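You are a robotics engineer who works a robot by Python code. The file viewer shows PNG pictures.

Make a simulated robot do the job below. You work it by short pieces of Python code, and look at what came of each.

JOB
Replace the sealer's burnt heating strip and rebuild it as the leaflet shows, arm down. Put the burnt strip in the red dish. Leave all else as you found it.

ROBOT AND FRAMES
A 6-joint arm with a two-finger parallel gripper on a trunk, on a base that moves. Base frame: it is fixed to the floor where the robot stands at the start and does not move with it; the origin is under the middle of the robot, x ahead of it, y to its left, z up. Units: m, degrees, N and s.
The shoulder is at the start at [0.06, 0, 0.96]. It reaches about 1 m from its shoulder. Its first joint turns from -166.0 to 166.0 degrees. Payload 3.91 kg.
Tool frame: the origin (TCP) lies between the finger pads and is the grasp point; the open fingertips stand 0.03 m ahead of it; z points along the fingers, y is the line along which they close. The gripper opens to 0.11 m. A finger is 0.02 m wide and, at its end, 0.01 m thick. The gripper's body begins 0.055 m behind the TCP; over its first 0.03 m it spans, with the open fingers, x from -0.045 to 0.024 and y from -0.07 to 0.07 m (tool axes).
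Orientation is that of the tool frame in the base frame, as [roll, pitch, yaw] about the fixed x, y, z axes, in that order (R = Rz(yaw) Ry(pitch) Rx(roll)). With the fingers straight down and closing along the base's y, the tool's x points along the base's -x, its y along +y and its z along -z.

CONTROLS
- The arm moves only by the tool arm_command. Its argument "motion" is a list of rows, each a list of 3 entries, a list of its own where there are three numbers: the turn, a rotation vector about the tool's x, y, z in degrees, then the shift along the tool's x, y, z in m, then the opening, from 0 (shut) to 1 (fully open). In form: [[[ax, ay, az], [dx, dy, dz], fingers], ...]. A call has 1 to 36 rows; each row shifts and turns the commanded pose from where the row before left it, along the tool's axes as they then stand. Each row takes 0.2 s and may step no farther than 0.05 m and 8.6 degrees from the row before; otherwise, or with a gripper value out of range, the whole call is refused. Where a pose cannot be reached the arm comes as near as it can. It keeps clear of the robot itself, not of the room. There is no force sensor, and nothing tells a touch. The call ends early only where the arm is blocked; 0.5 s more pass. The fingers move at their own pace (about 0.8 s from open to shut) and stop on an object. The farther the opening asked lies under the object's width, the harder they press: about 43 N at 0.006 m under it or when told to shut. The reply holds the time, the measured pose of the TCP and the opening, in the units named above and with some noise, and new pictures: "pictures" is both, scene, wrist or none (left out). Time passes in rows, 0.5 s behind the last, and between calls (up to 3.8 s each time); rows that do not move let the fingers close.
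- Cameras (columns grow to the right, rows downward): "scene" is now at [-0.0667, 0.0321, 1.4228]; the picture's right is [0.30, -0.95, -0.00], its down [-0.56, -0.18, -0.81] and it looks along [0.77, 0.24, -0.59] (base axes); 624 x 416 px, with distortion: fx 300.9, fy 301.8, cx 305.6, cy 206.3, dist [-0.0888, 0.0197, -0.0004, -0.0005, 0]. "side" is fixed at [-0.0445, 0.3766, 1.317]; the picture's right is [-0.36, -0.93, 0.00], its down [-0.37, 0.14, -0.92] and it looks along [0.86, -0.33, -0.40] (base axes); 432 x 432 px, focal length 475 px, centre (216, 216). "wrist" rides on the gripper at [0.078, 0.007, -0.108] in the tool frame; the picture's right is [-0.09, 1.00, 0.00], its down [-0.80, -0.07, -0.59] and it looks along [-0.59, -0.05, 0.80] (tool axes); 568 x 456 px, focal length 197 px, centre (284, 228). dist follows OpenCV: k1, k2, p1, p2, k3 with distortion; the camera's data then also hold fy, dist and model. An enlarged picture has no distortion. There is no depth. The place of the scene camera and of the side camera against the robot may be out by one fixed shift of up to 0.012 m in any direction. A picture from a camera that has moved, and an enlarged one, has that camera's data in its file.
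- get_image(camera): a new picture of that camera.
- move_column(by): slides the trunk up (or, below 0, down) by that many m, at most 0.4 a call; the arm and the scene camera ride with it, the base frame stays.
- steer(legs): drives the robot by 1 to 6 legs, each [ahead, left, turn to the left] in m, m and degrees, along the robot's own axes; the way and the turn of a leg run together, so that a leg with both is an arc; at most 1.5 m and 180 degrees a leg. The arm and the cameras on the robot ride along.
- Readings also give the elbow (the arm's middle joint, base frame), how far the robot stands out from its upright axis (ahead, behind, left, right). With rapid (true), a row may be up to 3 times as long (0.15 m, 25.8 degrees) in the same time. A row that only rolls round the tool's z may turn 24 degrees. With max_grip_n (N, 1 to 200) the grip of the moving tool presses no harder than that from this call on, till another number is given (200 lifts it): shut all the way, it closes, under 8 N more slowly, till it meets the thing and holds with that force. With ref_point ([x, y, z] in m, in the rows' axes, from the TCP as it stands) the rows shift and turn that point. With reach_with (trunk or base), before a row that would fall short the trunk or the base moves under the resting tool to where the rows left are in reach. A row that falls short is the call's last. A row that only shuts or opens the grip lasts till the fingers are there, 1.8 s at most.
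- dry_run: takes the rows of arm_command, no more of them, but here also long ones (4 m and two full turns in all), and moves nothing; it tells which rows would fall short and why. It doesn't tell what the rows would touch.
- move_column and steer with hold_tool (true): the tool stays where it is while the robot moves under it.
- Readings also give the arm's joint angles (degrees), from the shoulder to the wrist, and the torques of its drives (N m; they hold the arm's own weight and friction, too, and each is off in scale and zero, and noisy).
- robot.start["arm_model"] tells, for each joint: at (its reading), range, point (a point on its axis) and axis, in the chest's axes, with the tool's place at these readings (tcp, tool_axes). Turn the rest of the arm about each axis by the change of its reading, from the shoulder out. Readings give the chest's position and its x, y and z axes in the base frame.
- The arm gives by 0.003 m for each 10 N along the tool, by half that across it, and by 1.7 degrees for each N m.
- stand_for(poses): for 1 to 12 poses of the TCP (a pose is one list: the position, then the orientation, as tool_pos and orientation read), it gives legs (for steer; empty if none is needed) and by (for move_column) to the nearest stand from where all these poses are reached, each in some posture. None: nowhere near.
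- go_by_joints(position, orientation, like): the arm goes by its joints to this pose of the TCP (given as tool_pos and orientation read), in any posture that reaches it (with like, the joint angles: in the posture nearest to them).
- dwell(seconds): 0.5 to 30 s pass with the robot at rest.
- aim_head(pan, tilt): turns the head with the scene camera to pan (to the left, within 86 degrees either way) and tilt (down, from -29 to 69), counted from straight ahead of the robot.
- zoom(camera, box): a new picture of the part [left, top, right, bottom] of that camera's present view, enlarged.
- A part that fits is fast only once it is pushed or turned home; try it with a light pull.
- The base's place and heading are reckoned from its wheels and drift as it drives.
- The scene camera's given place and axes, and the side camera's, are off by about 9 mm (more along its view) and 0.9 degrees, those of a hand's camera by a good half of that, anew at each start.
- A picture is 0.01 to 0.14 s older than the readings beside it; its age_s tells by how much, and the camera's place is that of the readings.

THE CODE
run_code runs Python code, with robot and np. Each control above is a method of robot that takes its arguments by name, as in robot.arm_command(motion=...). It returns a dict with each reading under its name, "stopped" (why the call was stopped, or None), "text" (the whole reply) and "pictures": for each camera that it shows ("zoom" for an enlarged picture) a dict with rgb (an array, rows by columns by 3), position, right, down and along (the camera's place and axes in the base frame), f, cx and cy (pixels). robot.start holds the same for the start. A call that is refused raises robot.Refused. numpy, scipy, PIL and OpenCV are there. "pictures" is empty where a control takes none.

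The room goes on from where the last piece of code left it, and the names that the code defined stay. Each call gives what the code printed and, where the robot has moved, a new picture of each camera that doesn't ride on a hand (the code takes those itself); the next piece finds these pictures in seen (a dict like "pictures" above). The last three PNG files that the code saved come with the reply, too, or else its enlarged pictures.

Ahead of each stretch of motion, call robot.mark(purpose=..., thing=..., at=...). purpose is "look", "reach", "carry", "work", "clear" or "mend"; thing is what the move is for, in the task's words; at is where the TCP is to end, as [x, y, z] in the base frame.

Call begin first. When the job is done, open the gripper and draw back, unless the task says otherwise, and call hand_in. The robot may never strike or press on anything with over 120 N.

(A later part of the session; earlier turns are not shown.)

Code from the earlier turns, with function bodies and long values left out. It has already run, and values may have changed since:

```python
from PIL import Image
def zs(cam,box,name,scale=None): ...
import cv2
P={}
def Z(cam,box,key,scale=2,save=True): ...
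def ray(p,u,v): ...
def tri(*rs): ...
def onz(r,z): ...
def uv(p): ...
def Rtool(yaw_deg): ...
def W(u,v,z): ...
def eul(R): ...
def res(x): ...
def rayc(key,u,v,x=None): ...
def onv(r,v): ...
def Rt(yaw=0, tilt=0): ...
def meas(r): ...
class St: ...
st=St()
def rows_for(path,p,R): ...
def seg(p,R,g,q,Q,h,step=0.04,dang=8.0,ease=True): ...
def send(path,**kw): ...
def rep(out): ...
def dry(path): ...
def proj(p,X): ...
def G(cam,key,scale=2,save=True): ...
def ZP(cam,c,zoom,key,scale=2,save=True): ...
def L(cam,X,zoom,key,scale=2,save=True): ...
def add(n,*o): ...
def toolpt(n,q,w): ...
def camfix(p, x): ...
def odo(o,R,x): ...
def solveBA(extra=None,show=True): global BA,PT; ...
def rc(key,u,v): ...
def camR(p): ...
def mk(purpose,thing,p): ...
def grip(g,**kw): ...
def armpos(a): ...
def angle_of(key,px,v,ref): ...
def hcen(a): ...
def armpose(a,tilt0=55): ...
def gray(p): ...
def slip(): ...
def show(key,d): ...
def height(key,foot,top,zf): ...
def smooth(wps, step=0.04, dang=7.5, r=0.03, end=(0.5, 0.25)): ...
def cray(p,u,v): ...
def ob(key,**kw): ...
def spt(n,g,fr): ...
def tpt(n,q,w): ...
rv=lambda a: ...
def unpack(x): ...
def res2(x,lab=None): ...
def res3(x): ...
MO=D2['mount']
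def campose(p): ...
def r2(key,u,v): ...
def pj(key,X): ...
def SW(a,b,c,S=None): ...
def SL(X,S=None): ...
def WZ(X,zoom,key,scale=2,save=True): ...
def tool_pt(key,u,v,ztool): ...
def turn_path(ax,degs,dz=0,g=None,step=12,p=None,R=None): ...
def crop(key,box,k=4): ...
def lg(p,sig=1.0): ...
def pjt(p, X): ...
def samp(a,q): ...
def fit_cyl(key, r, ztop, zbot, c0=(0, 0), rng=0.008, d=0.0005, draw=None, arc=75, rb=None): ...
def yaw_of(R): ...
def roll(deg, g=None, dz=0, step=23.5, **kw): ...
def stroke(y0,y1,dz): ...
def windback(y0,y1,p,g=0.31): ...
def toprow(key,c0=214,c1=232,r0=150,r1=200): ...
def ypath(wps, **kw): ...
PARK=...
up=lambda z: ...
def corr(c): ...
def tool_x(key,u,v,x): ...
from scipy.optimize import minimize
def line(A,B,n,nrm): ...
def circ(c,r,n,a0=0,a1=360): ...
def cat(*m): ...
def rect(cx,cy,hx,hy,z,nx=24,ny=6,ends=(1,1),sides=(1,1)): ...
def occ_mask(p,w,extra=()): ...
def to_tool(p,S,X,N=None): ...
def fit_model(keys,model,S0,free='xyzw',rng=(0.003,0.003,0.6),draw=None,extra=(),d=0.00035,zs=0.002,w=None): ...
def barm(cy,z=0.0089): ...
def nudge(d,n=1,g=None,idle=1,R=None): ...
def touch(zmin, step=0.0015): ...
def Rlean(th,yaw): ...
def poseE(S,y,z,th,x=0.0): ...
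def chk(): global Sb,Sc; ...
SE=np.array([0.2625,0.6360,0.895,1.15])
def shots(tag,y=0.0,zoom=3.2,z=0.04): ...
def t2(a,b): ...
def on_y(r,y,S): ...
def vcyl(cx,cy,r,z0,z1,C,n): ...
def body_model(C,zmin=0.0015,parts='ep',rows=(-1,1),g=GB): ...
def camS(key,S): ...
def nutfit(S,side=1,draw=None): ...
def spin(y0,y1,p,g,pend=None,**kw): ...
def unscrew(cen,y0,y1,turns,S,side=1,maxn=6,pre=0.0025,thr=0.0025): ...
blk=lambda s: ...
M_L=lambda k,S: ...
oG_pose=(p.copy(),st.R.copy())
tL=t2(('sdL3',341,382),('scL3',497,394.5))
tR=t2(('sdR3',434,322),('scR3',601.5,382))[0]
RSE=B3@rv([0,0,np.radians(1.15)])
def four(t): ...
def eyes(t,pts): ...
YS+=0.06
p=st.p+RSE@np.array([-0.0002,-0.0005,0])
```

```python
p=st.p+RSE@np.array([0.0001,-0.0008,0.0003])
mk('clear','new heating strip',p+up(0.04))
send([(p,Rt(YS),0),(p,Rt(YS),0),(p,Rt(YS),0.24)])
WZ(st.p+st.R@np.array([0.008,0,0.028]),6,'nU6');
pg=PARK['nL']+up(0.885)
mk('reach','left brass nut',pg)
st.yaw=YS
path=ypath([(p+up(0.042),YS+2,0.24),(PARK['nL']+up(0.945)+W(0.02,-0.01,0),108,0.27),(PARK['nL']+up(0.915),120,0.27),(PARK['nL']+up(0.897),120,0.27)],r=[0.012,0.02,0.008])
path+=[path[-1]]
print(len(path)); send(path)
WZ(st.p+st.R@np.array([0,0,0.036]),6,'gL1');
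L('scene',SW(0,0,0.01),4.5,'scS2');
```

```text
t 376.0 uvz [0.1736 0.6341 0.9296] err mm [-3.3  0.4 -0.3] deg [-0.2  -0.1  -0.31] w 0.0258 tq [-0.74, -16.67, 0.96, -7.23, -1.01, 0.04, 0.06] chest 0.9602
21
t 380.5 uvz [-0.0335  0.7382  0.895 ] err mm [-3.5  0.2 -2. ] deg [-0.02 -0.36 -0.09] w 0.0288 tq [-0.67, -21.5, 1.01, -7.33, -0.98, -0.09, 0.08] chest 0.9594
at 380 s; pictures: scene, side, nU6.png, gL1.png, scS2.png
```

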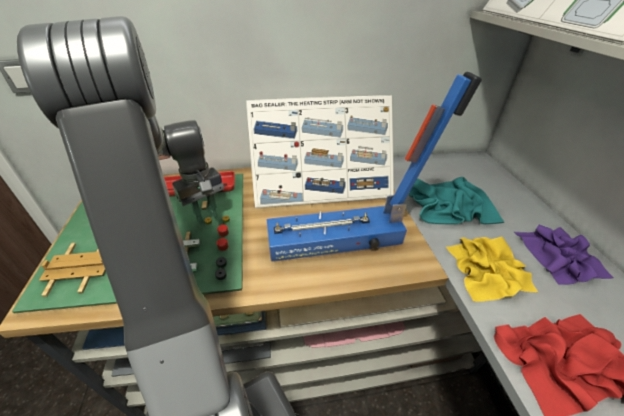

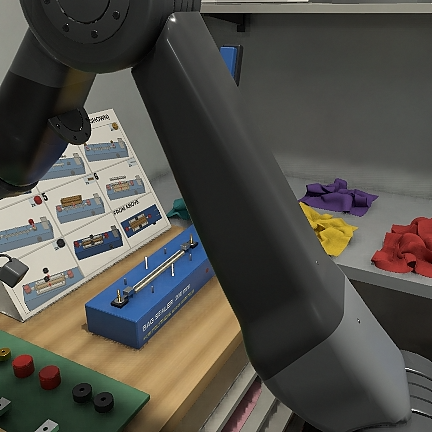

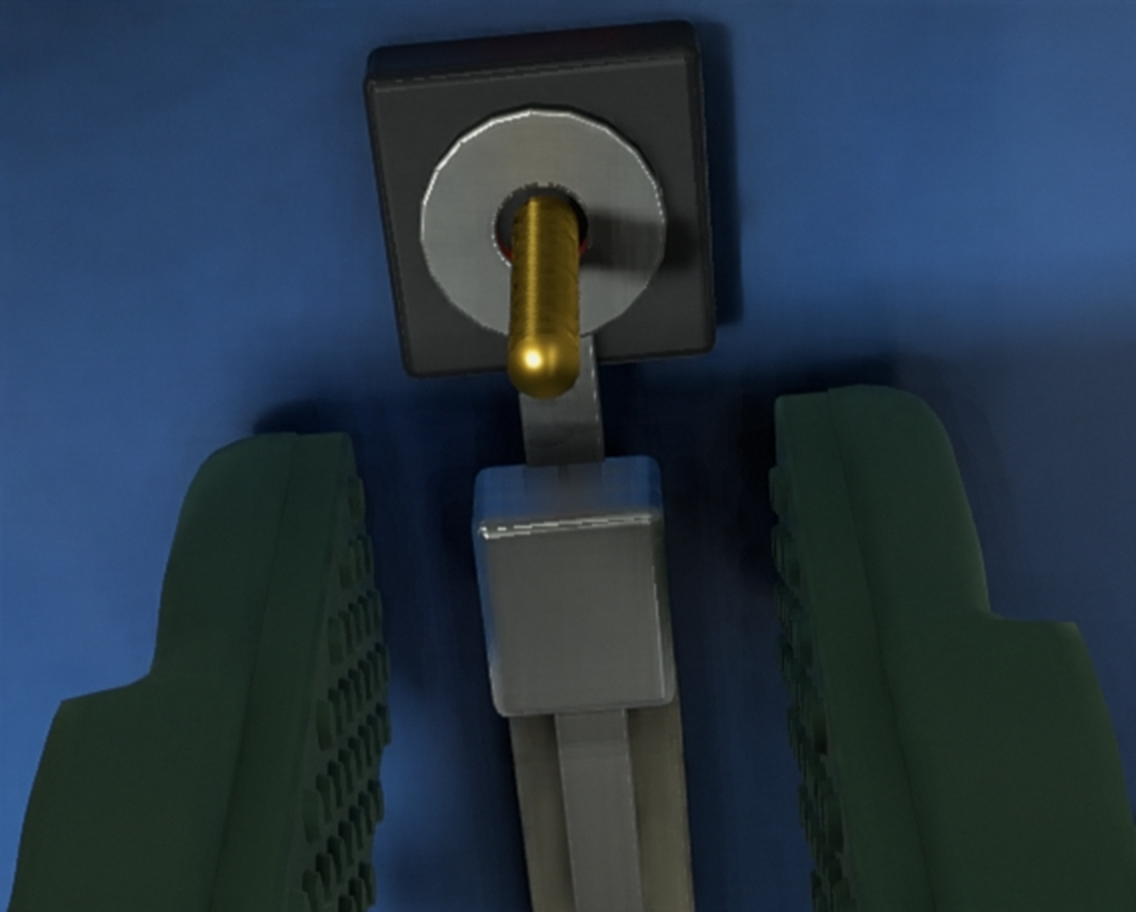

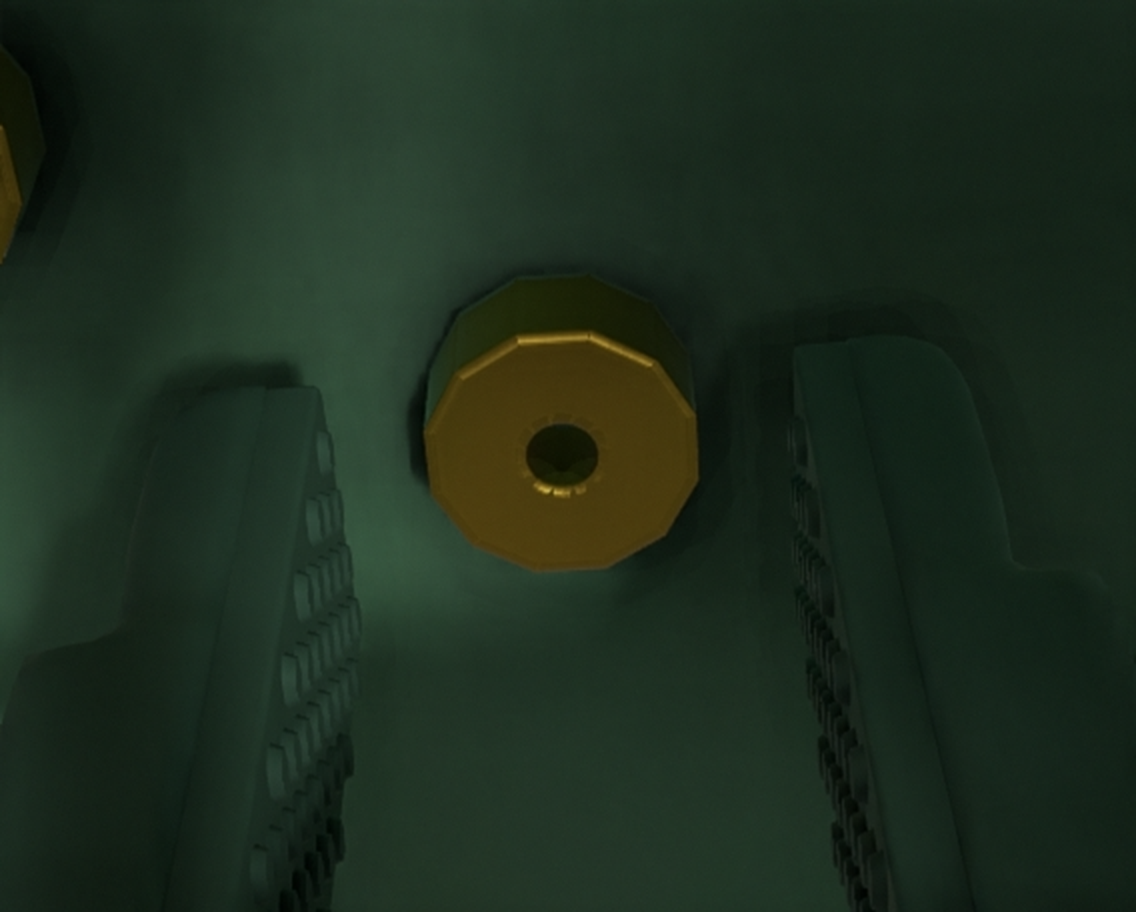

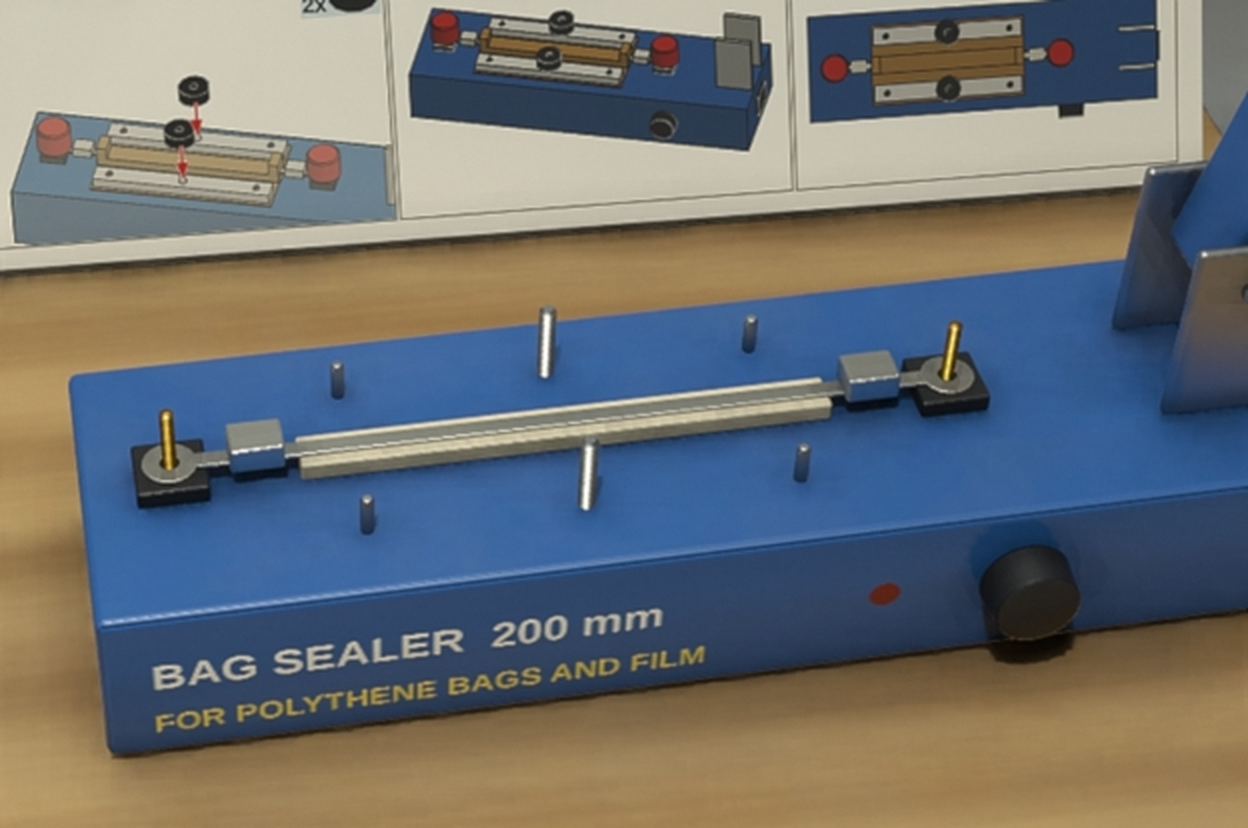

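```python
def poly12(ap,ph,n=5,sel=None):
    X=[];N=[]
    for k in range(12):
        a=np.radians(ph+30*k); nn=np.array([np.cos(a),np.sin(a),0]); t=np.array([-nn[1],nn[0],0]); h=ap*np.tan(np.radians(15))
        if sel is None or sel(nn):
            for s in np.linspace(-0.7,0.7,n): X.append(nn*ap+t*h*s); N.append(nn)
    return np.array(X),np.array(N)
def fit_poly(key,ap,c0,zr=0.005,draw=None,rh=0.0024,fixz=False,d=0.0003,H=None):
    p=P[key]; a=lg(p,0.8); best=None
    th=np.radians(np.arange(0,360,15)); Nh=np.c_[np.cos(th),np.sin(th),0*th]
    def model(v):
        X,N=poly12(ap,v[3]); 
        if H:
            Xb,Nb=poly12(ap,v[3],sel=lambda n:n[0]>0.6); X=np.r_[X,Xb+[0,0,H]]; N=np.r_[N,Nb]
        return (np.r_[X,Nh*rh]+v[:3],np.r_[N,Nh]) if rh else (X+v[:3],N)
    def sc(v,dd=d):
        X,N=model(v); e=np.linalg.norm(samp(a,pjt(p,X+N*dd))-samp(a,pjt(p,X-N*dd)),axis=-1); return np.sqrt(e+0.003).mean()
    c0=np.array(c0,float)
    v=max((np.r_[c0+[x,y,0],0] for x in np.arange(-.005,.0051,.0004) for y in np.arange(-.004,.0041,.0004)),key=lambda v:sc(v,0.0006))
    ray=(v[:3]-MO[0])/(v[2]-MO[0][2])
    for z in ([0] if fixz else np.linspace(-zr,zr,5)):
        for ph in (-10,0,10):
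            v0=np.r_[v[:3]+ray*z,ph]; M=np.array([[3e-4,0,0,0],[0,3e-4,0,0],np.r_[ray*(0 if fixz else 1e-3),0],[0,0,0,3]])
            o=minimize(lambda t:-sc(v0+t@M),np.zeros(4),method='Nelder-Mead',options=dict(initial_simplex=np.vstack([np.zeros(4),np.eye(4)]),xatol=0.02,fatol=1e-5))
            if best is None or o.fun<best[0]: best=(o.fun,v0+o.x@M)
    v=best[1]; v[3]=(v[3]+15)%30-15
    if draw:
        im=cv2.resize((np.clip((p['rgb']/255.)**0.7,0,1)*255).astype(np.uint8),None,fx=2,fy=2,interpolation=cv2.INTER_CUBIC)
        for q in pjt(p,model(v)[0]): cv2.circle(im,(int((q[0]+.5)*2),int((q[1]+.5)*2)),1,(255,0,255),-1)
        Image.fromarray(im).save(draw)
    return v,-best[0]
for ap in (0.0089,0.0090,0.0091):
    print(ap,fit_poly('pk_nR',ap,(0,0,0.0235)),fit_poly('nR_up',ap,(0,0,0.0235)),fit_poly('gL1',ap,(0,0,0.034),draw='f.png'))
```

```text
0.0089 (array([ 0.0023, -0.0002,  0.0193,  0.5305]), np.float64(0.5213389992713928)) (array([-0.    ,  0.    ,  0.0237, -1.5475]), np.float64(0.5378258228302002)) (array([ 0.0022, -0.0002,  0.0315,  2.1582]), np.float64(0.5500298738479614))
0.009 (array([ 0.0014, -0.0003,  0.0206,  0.5186]), np.float64(0.5214669108390808)) (array([-0.0008, -0.    ,  0.0249, -0.9249]), np.float64(0.5359144806861877)) (array([ 0.0013, -0.0003,  0.0331,  2.1688]), np.float64(0.549224853515625))
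0.0091 (array([ 0.0006, -0.0003,  0.022 ,  0.4712]), np.float64(0.5211606025695801)) (array([-0.0017, -0.0001,  0.0263, -0.583 ]), np.float64(0.5336368680000305)) (array([ 0.0005, -0.0003,  0.0345,  2.1407]), np.float64(0.5476648211479187))
at 380 s; pictures: f.png
```

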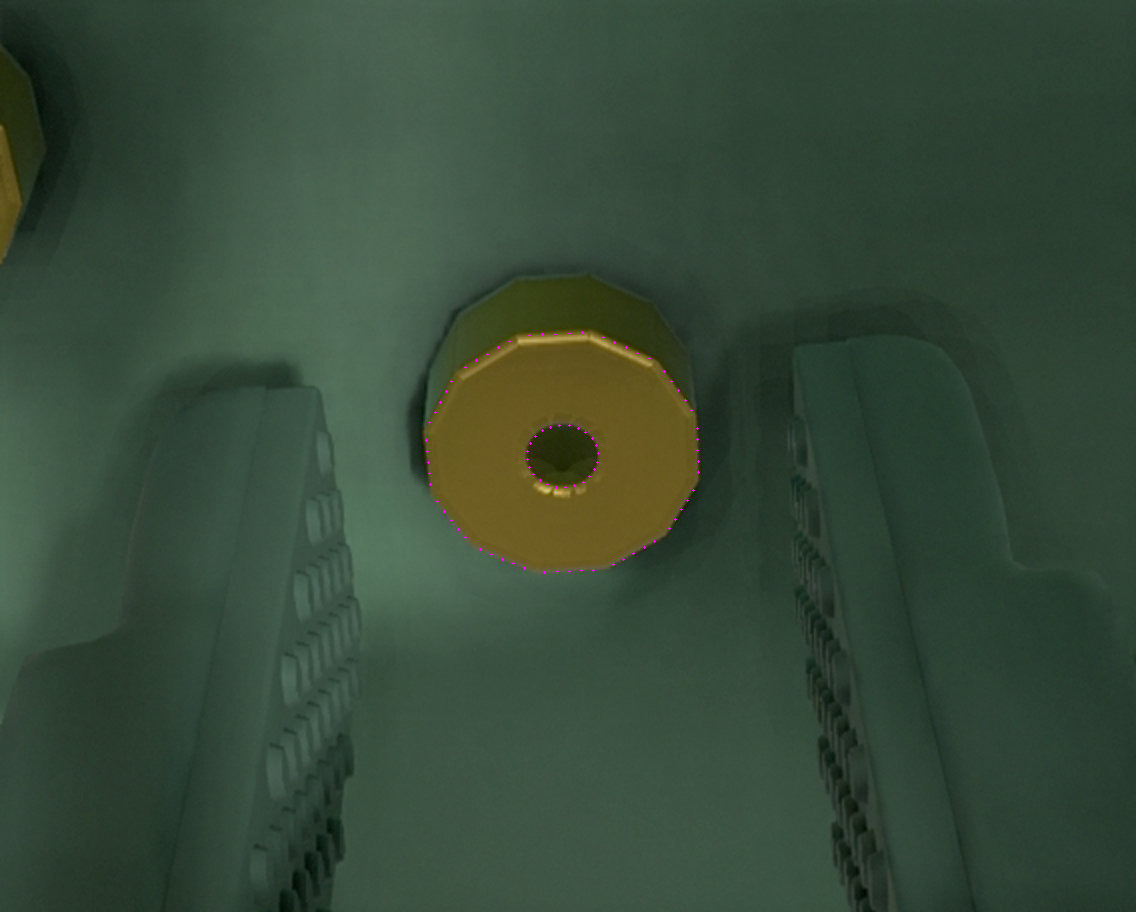

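```python
pg=st.p+st.R@np.array([0,-0.0004,0.0108])
send([(pg+up(0.006),Rt(119),0.27),(pg+up(0.001),Rt(118),0.27),(pg,Rt(118),0.27),(pg,Rt(118),0)],max_grip_n=22); st.yaw=118
WZ(st.p+st.R@np.array([0,0,0.03]),6,'gL2'); print(fit_poly('gL2',0.00915,(0,0,0.0245)),fit_poly('pk_nR0',0.00915,(0,0,0.0245)))
```

```text
t 382.4 uvz [-0.0322  0.7392  0.8855] err mm [-2.5  1.  -0.7] deg [-0.18  0.13  0.01] w 0.0179 tq [-0.79, -21.09, 1.01, -7.76, -0.93, 0.09, 0.07] chest 0.9594
(array([ 0.0005, -0.    ,  0.0247,  0.327 ]), np.float64(0.5384938716888428)) (array([-0.0007, -0.    ,  0.0242, -3.1011]), np.float64(0.48907479643821716))
at 382 s; pictures: scene, side, gL2.png
```

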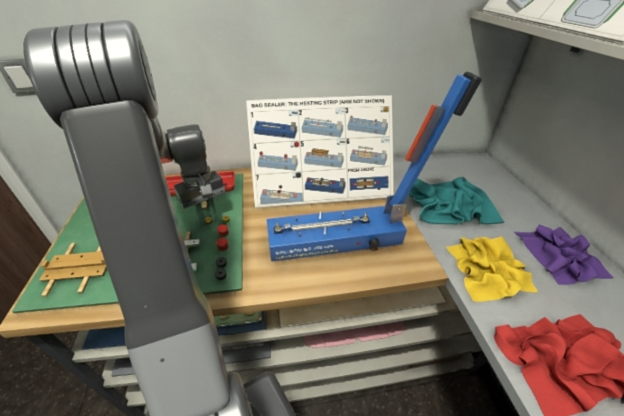

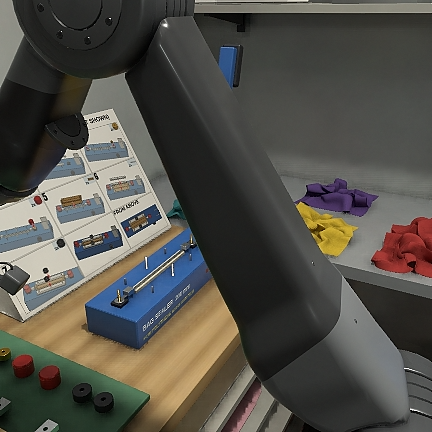

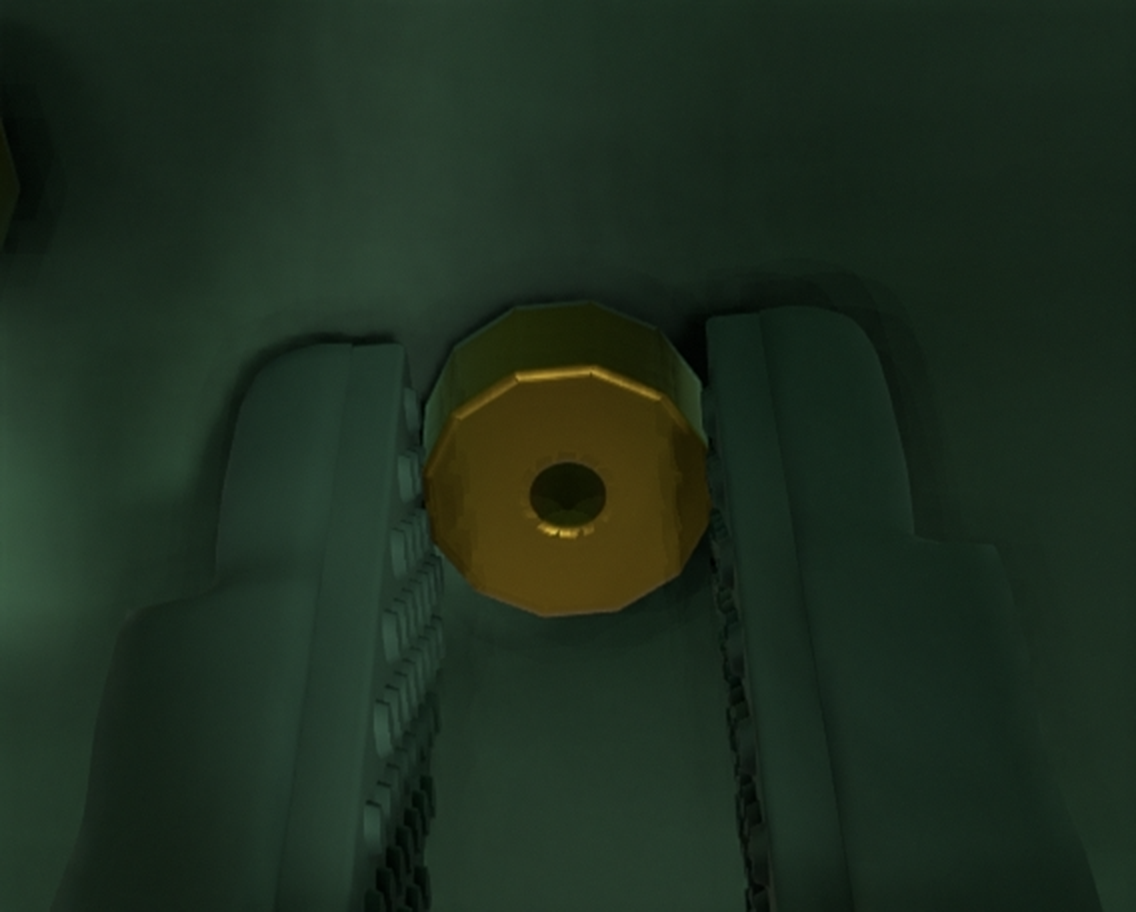

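```python
cL=W(0.1542,0.6337,0.9415)
mk('carry','left brass nut',cL)
path=ypath([(st.p+up(0.06),135,0),(W(0.14,0.642,0.978),238,0),(cL+up(0.028),250,0),(cL+up(0.019),250,0)],r=[0.03,0.012,0.004])
path+=[path[-1]]
print(len(path)); send(path)
S_,q=nutfit(SE,1,draw='f.png')
WZ(st.p+st.R@np.array([0,0,0.04]),6,'hL1'); L('side',SW(-0.1,0,0.02),6,'sdL8');
```

```text
22
t 387.0 uvz [0.1521 0.634  0.9604] err mm [-2.1  0.3 -0.1] deg [-0.28  0.1  -0.09] w 0.0179 tq [-0.61, -16.18, 0.97, -7.61, -0.99, 0.05, 0.06] chest 0.96
fit [0.2626 0.636  0.8952 1.2999] 0.459 tool [-0.1084  0.0002  0.0653]
at 387 s; pictures: scene, side, f.png, hL1.png, sdL8.png
```

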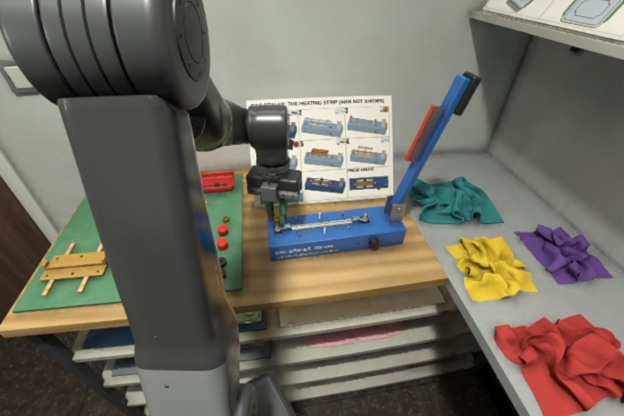

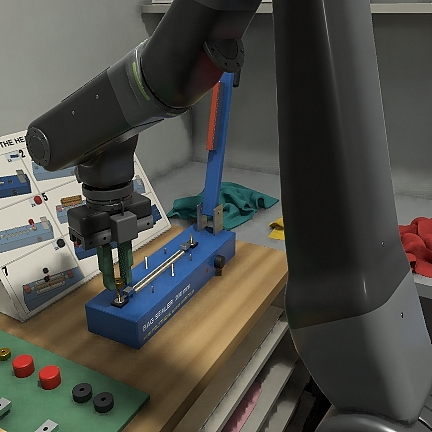

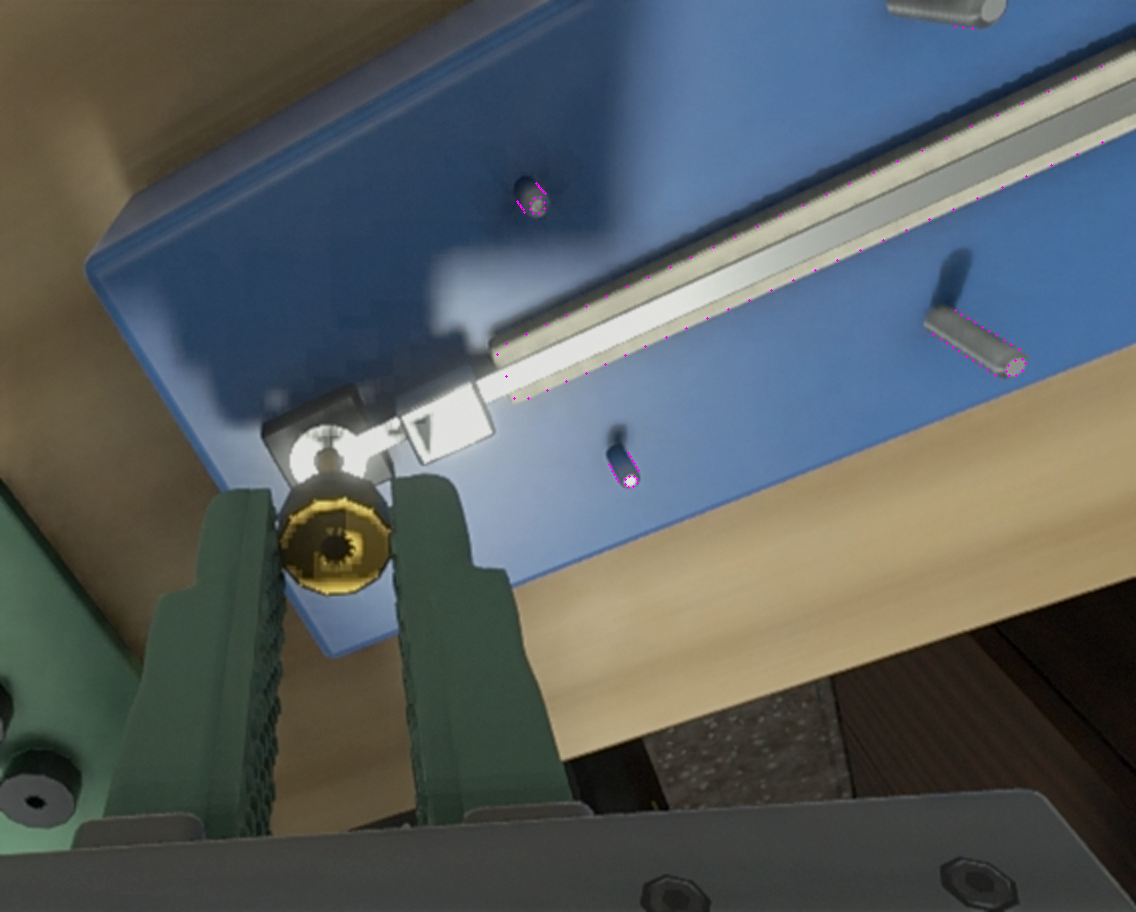

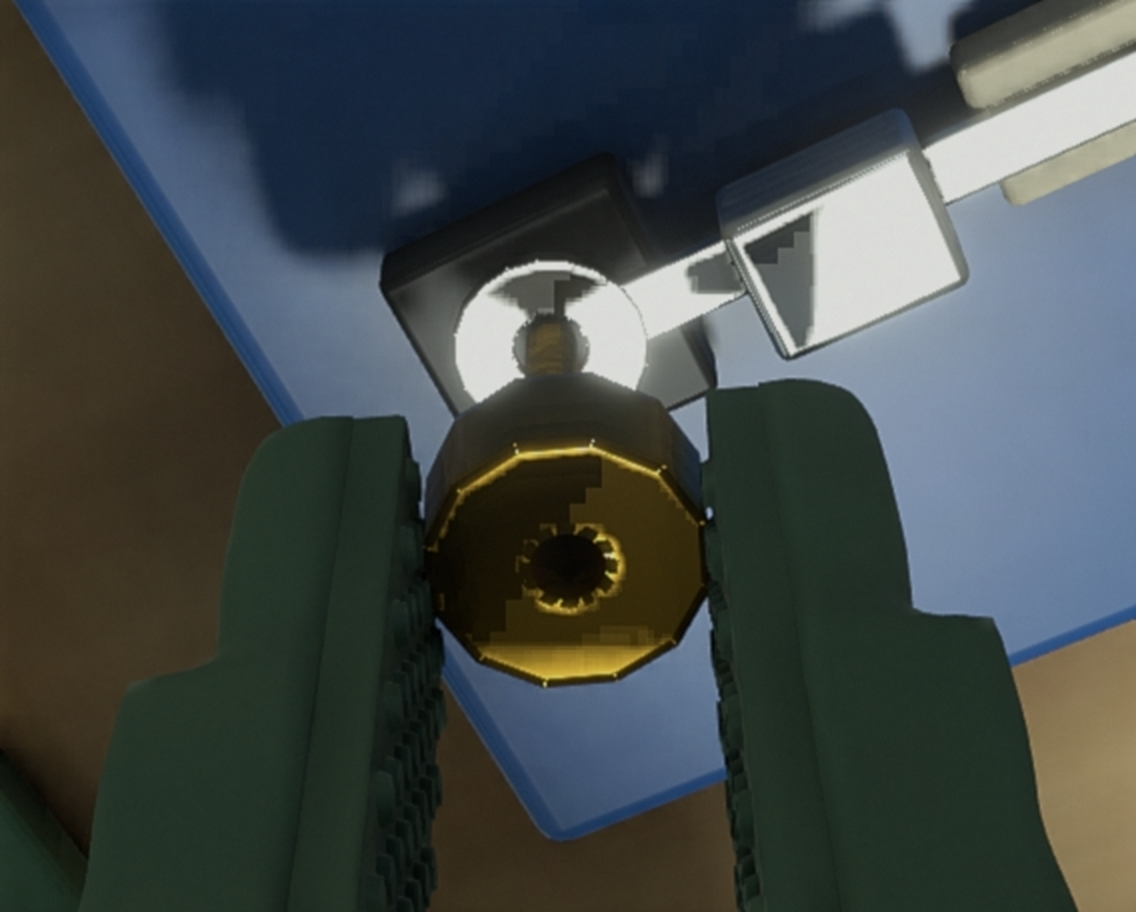

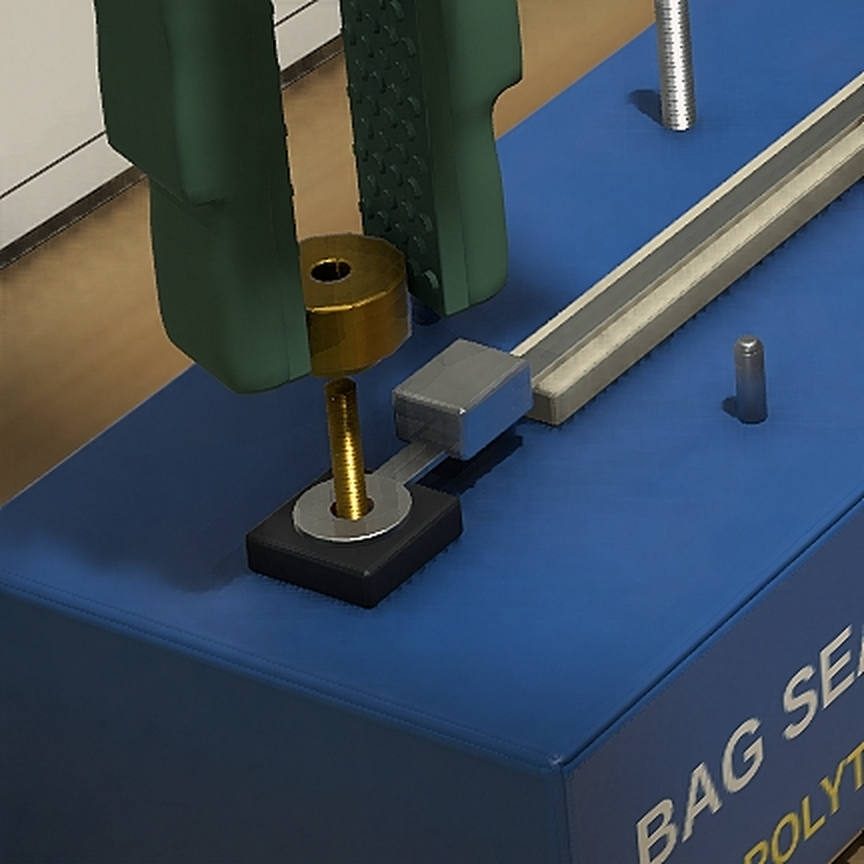

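```python
L('scene',SW(-0.1,0,0.02),6,'scL8',save=False)
def crop(k,x,y,w=200,h=240,z=3):
    im=Image.fromarray(P[k]['rgb']); im=im.resize((im.width*2,im.height*2),Image.LANCZOS); return np.array(im.crop((x,y,x+w,y+h)).resize((w*z,h*z),Image.LANCZOS))
Image.fromarray(np.hstack([crop('sdL8',240,200),crop('scL8',400,240)])).save('c.png')
print(tool_pt('hL1',551,347,0.0653-0.005),tool_pt('hL1',567,565,0.025))
```

```text
[-0.0012 -0.0013  0.0603] [ 0.0006 -0.0001  0.025 ]
at 387 s; pictures: c.png
```

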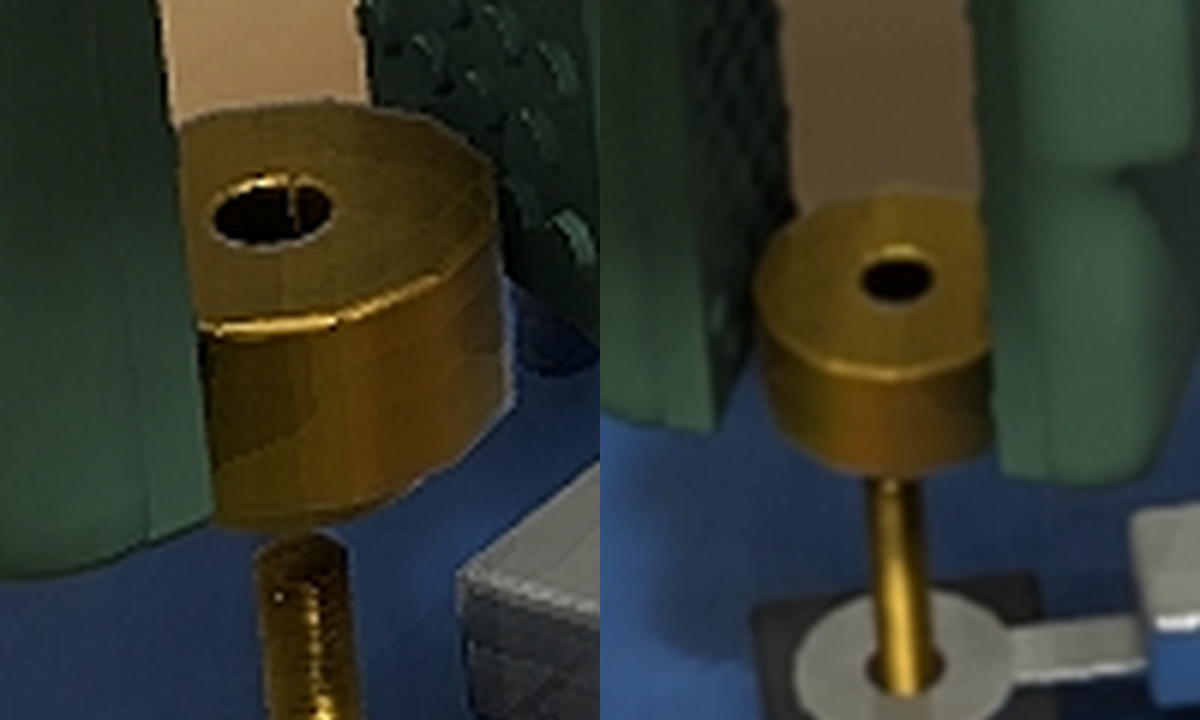

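```python
h=t2(('sdL8',330.4,269.4),('scL8',499,331.4)); print(h,(h[0]-tL[0])*1000)
print('wrist says stud rel. nut (sealer axes):',RSE.T@st.R@np.array([-0.0018,-0.0012,0])*1000)
```

```text
(array([-0.1078,  0.001 ,  0.0408]), [0.0001, 0.0001]) [ 1.3364  1.1072 15.4685]
wrist says stud rel. nut (sealer axes): [-1.7686 -1.2458  0.    ]
at 387 s; pictures: none, as the robot has not moved
```

```python
p=st.p+RSE@np.array([-0.0013,-0.0011,-0.0037])
send([((st.p+p)/2,st.R,0),(p,st.R,0),(p,st.R,0)])
L('scene',SW(-0.1,0,0.02),6,'scL9',save=False);L('side',SW(-0.1,0,0.02),6,'sdL9',save=False)
Image.fromarray(np.hstack([crop('sdL9',240,200),crop('scL9',400,240)])).save('c.png')
```

```text
t 387.7 uvz [0.1521 0.6325 0.9565] err mm [-0.9 -0.1 -0.3] deg [-0.28  0.1  -0.19] w 0.0179 tq [-0.59, -15.12, 1.03, -7.87, -1.03, -0.04, 0.05] chest 0.96
at 388 s; pictures: scene, side, c.png
```

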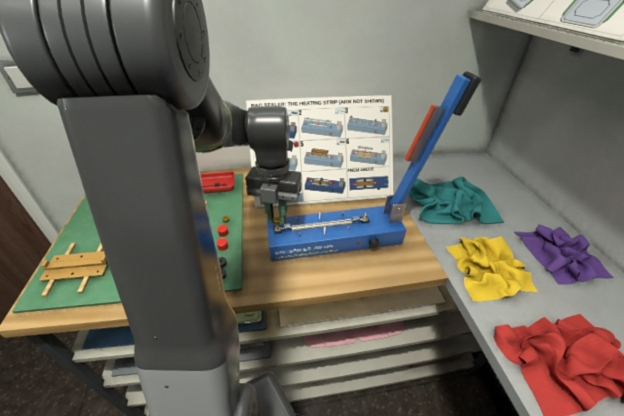

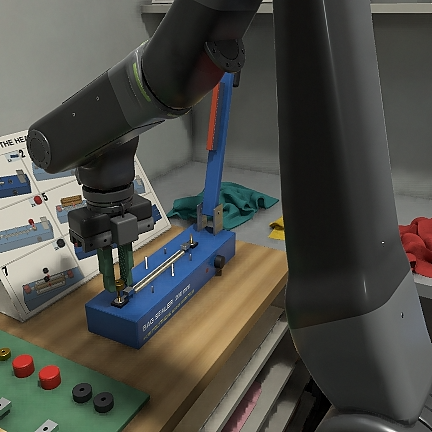

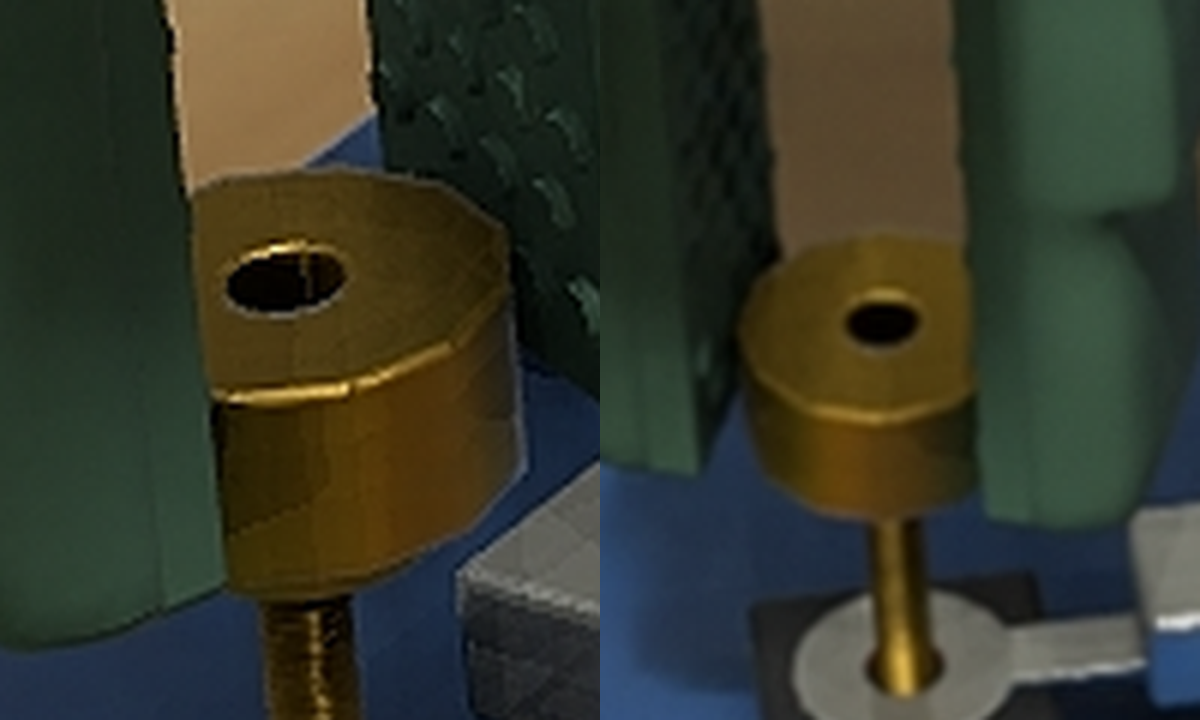

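```python
h=t2(('sdL9',240+286/3-.33,200+278/3-.33),('scL9',400+283/3-.33,240+318/3-.33)); d=h[0]-tL[0]; print(d*1000)
assert np.hypot(*d[:2])<0.0009
p=st.p+RSE@np.array([-d[0]*0.7,-d[1]*0.7,0])
send([(p+up(z),st.R,0) for z in (-0.001,-0.0025,-0.0045,-0.007,-0.009,-0.009)])
L('scene',SW(-0.1,0,0.02),6,'scL10',save=False);L('side',SW(-0.1,0,0.02),6,'sdL10',save=False)
Image.fromarray(np.hstack([crop('sdL10',240,260),crop('scL10',400,270)])).save('c.png')
```

```text
[ 0.0909 -0.3602 13.2192]
t 389.0 uvz [0.1497 0.6332 0.9464] err mm [-3.1  0.3 -1.4] deg [-0.22 -0.03 -0.19] w 0.0179 tq [-1.24, -15.4, 0.96, -7.1, -0.57, 0.02, 0.04] chest 0.96
at 389 s; pictures: scene, side, c.png
```

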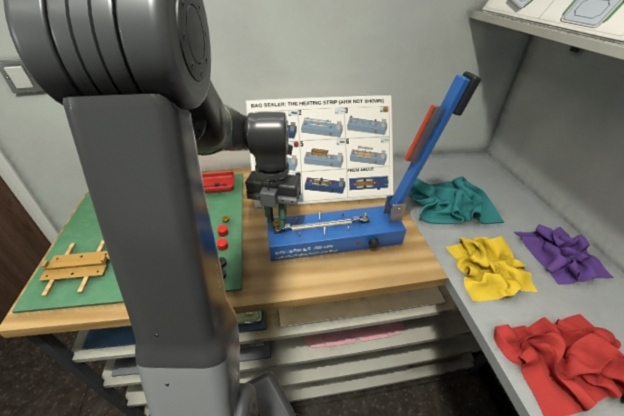

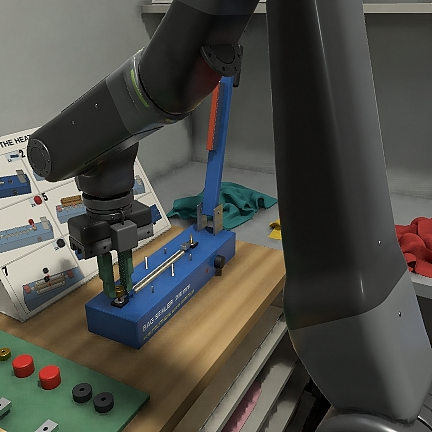

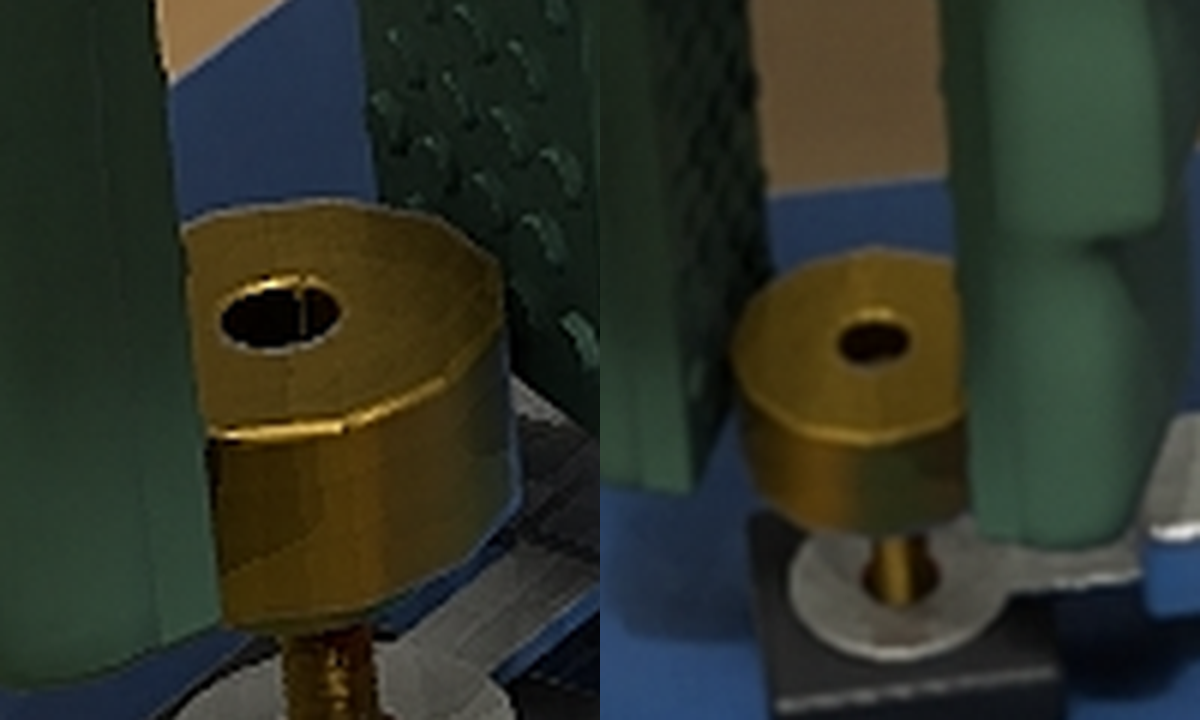

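```python
h=t2(('sdL10',240+280/3-.33,260+314/3-.33),('scL10',400+273/3-.33,270+338/3-.33)); d=h[0]-tL[0]; print(h[0],d*1000)
p=st.p+RSE@np.array([-d[0]*0.7,-d[1]*0.7,0])
dz=0.0212-h[0][2]; print(dz)
send([(p+up(z),st.R,0) for z in (dz*0.4,dz*0.8,dz,dz)])
S_,q=nutfit(S_,1)
L('scene',SW(-0.1,0,0.02),6,'scL11',save=False);L('side',SW(-0.1,0,0.02),6,'sdL11',save=False)
Image.fromarray(np.hstack([crop('sdL11',240,310),crop('scL11',400,300)])).save('c.png')
```

```text
[-0.1102  0.0001  0.0286] [-1.0598  0.1267  3.2191]
-0.007393107152598107
t 389.9 uvz [0.1515 0.6327 0.94  ] err mm [-2.1 -0.  -0.4] deg [-0.28  0.1  -0.19] w 0.0179 tq [0.22, -15.06, 0.95, -7.41, -1.12, -0.07, -0.02] chest 0.96
fit [0.2634 0.6357 0.8949 1.2428] 0.464 tool [-0.1098 -0.0006  0.0455]
at 390 s; pictures: scene, side, c.png
```

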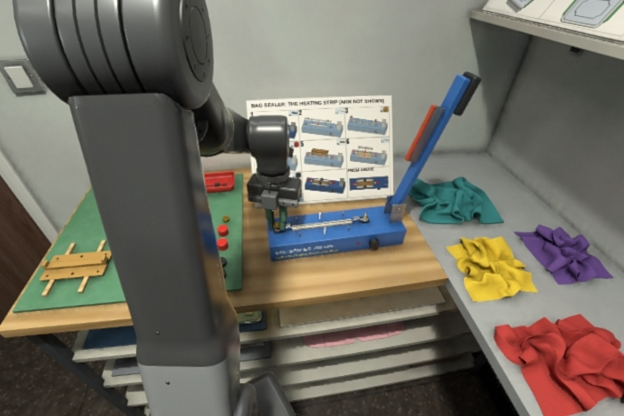

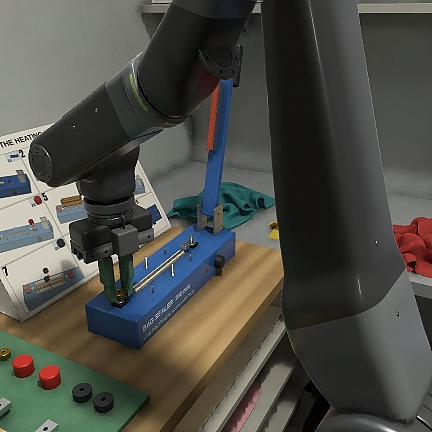

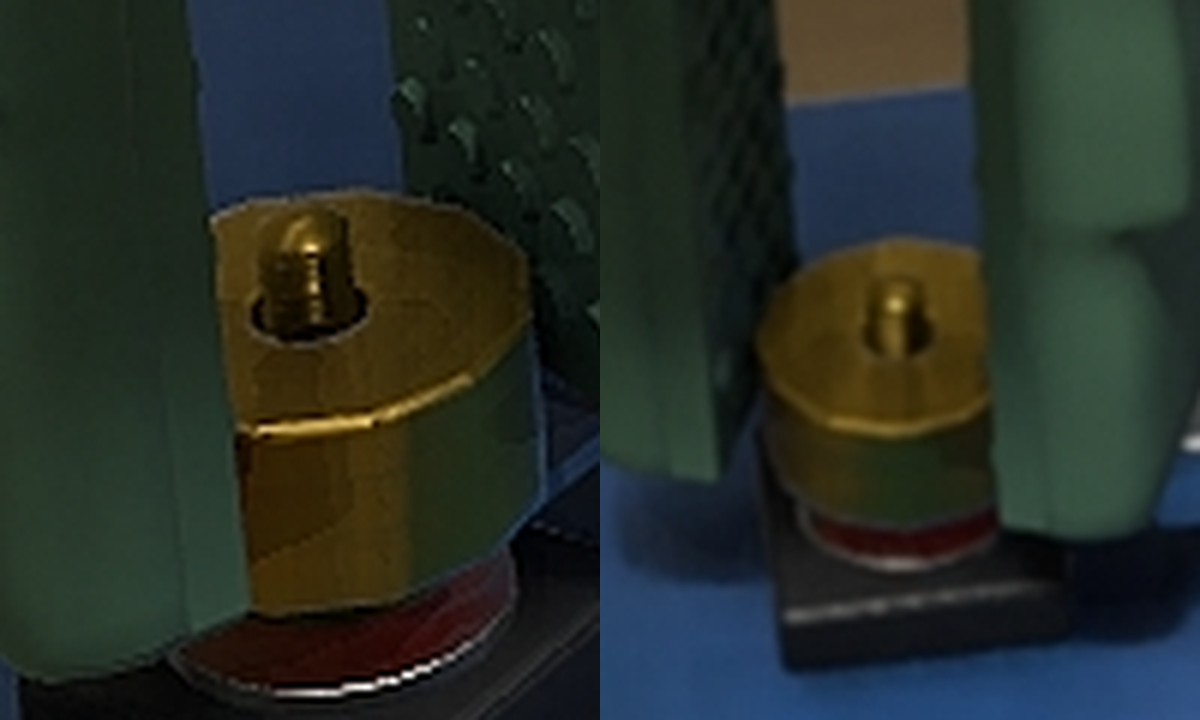

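```python
def hole(side,t,a,b,o1,o2):
    h=t2(('sd'+side+t,o1[0]+a[0]/3-.33,o1[1]+a[1]/3-.33),('sc'+side+t,o2[0]+(b[0]-600)/3-.33,o2[1]+b[1]/3-.33)); d=h[0]-(tL[0] if side=='L' else tR); print('hole',h,d*1000); return h[0],d
hole('L','11',(310,306),(898,335),(240,310),(400,300))
cen=st.p+RSE@np.array([0.0004,0.0003,0]); print(uv(cen))
mk('work','left brass nut',cen)
nudge(up(-0.0013),idle=0)
spin(250,-80,cen+up(-0.0015),0); st.yaw=-80
S_,q=nutfit(S_,1)
WZ(st.p+st.R@np.array([0,0,0.03]),6,'tL1'); print(fit_poly('tL1',0.00915,(0,0,0.0245),rh=None))
L('scene',SW(-0.1,0,0.02),6,'scL12',save=False);L('side',SW(-0.1,0,0.02),6,'sdL12',save=False)
Image.fromarray(np.hstack([crop('sdL12',240,310),crop('scL12',400,300)])).save('c.png')
```

```text
hole (array([-0.109 ,  0.0002,  0.0207]), [0.0001, 0.0001]) [ 0.1631  0.2284 -4.6418]
[0.154  0.6331 0.9404]
t 390.2 uvz [0.1515 0.6327 0.94  ] err mm [-2.1 -0.   0.9] deg [-0.28  0.1  -0.19] w 0.0179 tq [0.02, -13.3, 1.02, -7.48, -1.0, -0.57, 0.03] chest 0.9601
t 393.8 uvz [0.1511 0.6331 0.9395] err mm [-2.9 -0.   0.6] deg [ 0.08  0.12 -0.19] w 0.0179 tq [-0.02, -14.2, 0.95, -6.07, -1.16, 0.05, -0.03] chest 0.96
fit [0.2633 0.6337 0.8948 0.1072] 0.434 tool [-0.1093 -0.0004  0.0441]
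(array([-0.0024, -0.0003,  0.0284,  0.2105]), np.float64(0.61860191822052))
at 394 s; pictures: scene, side, tL1.png, c.png
```

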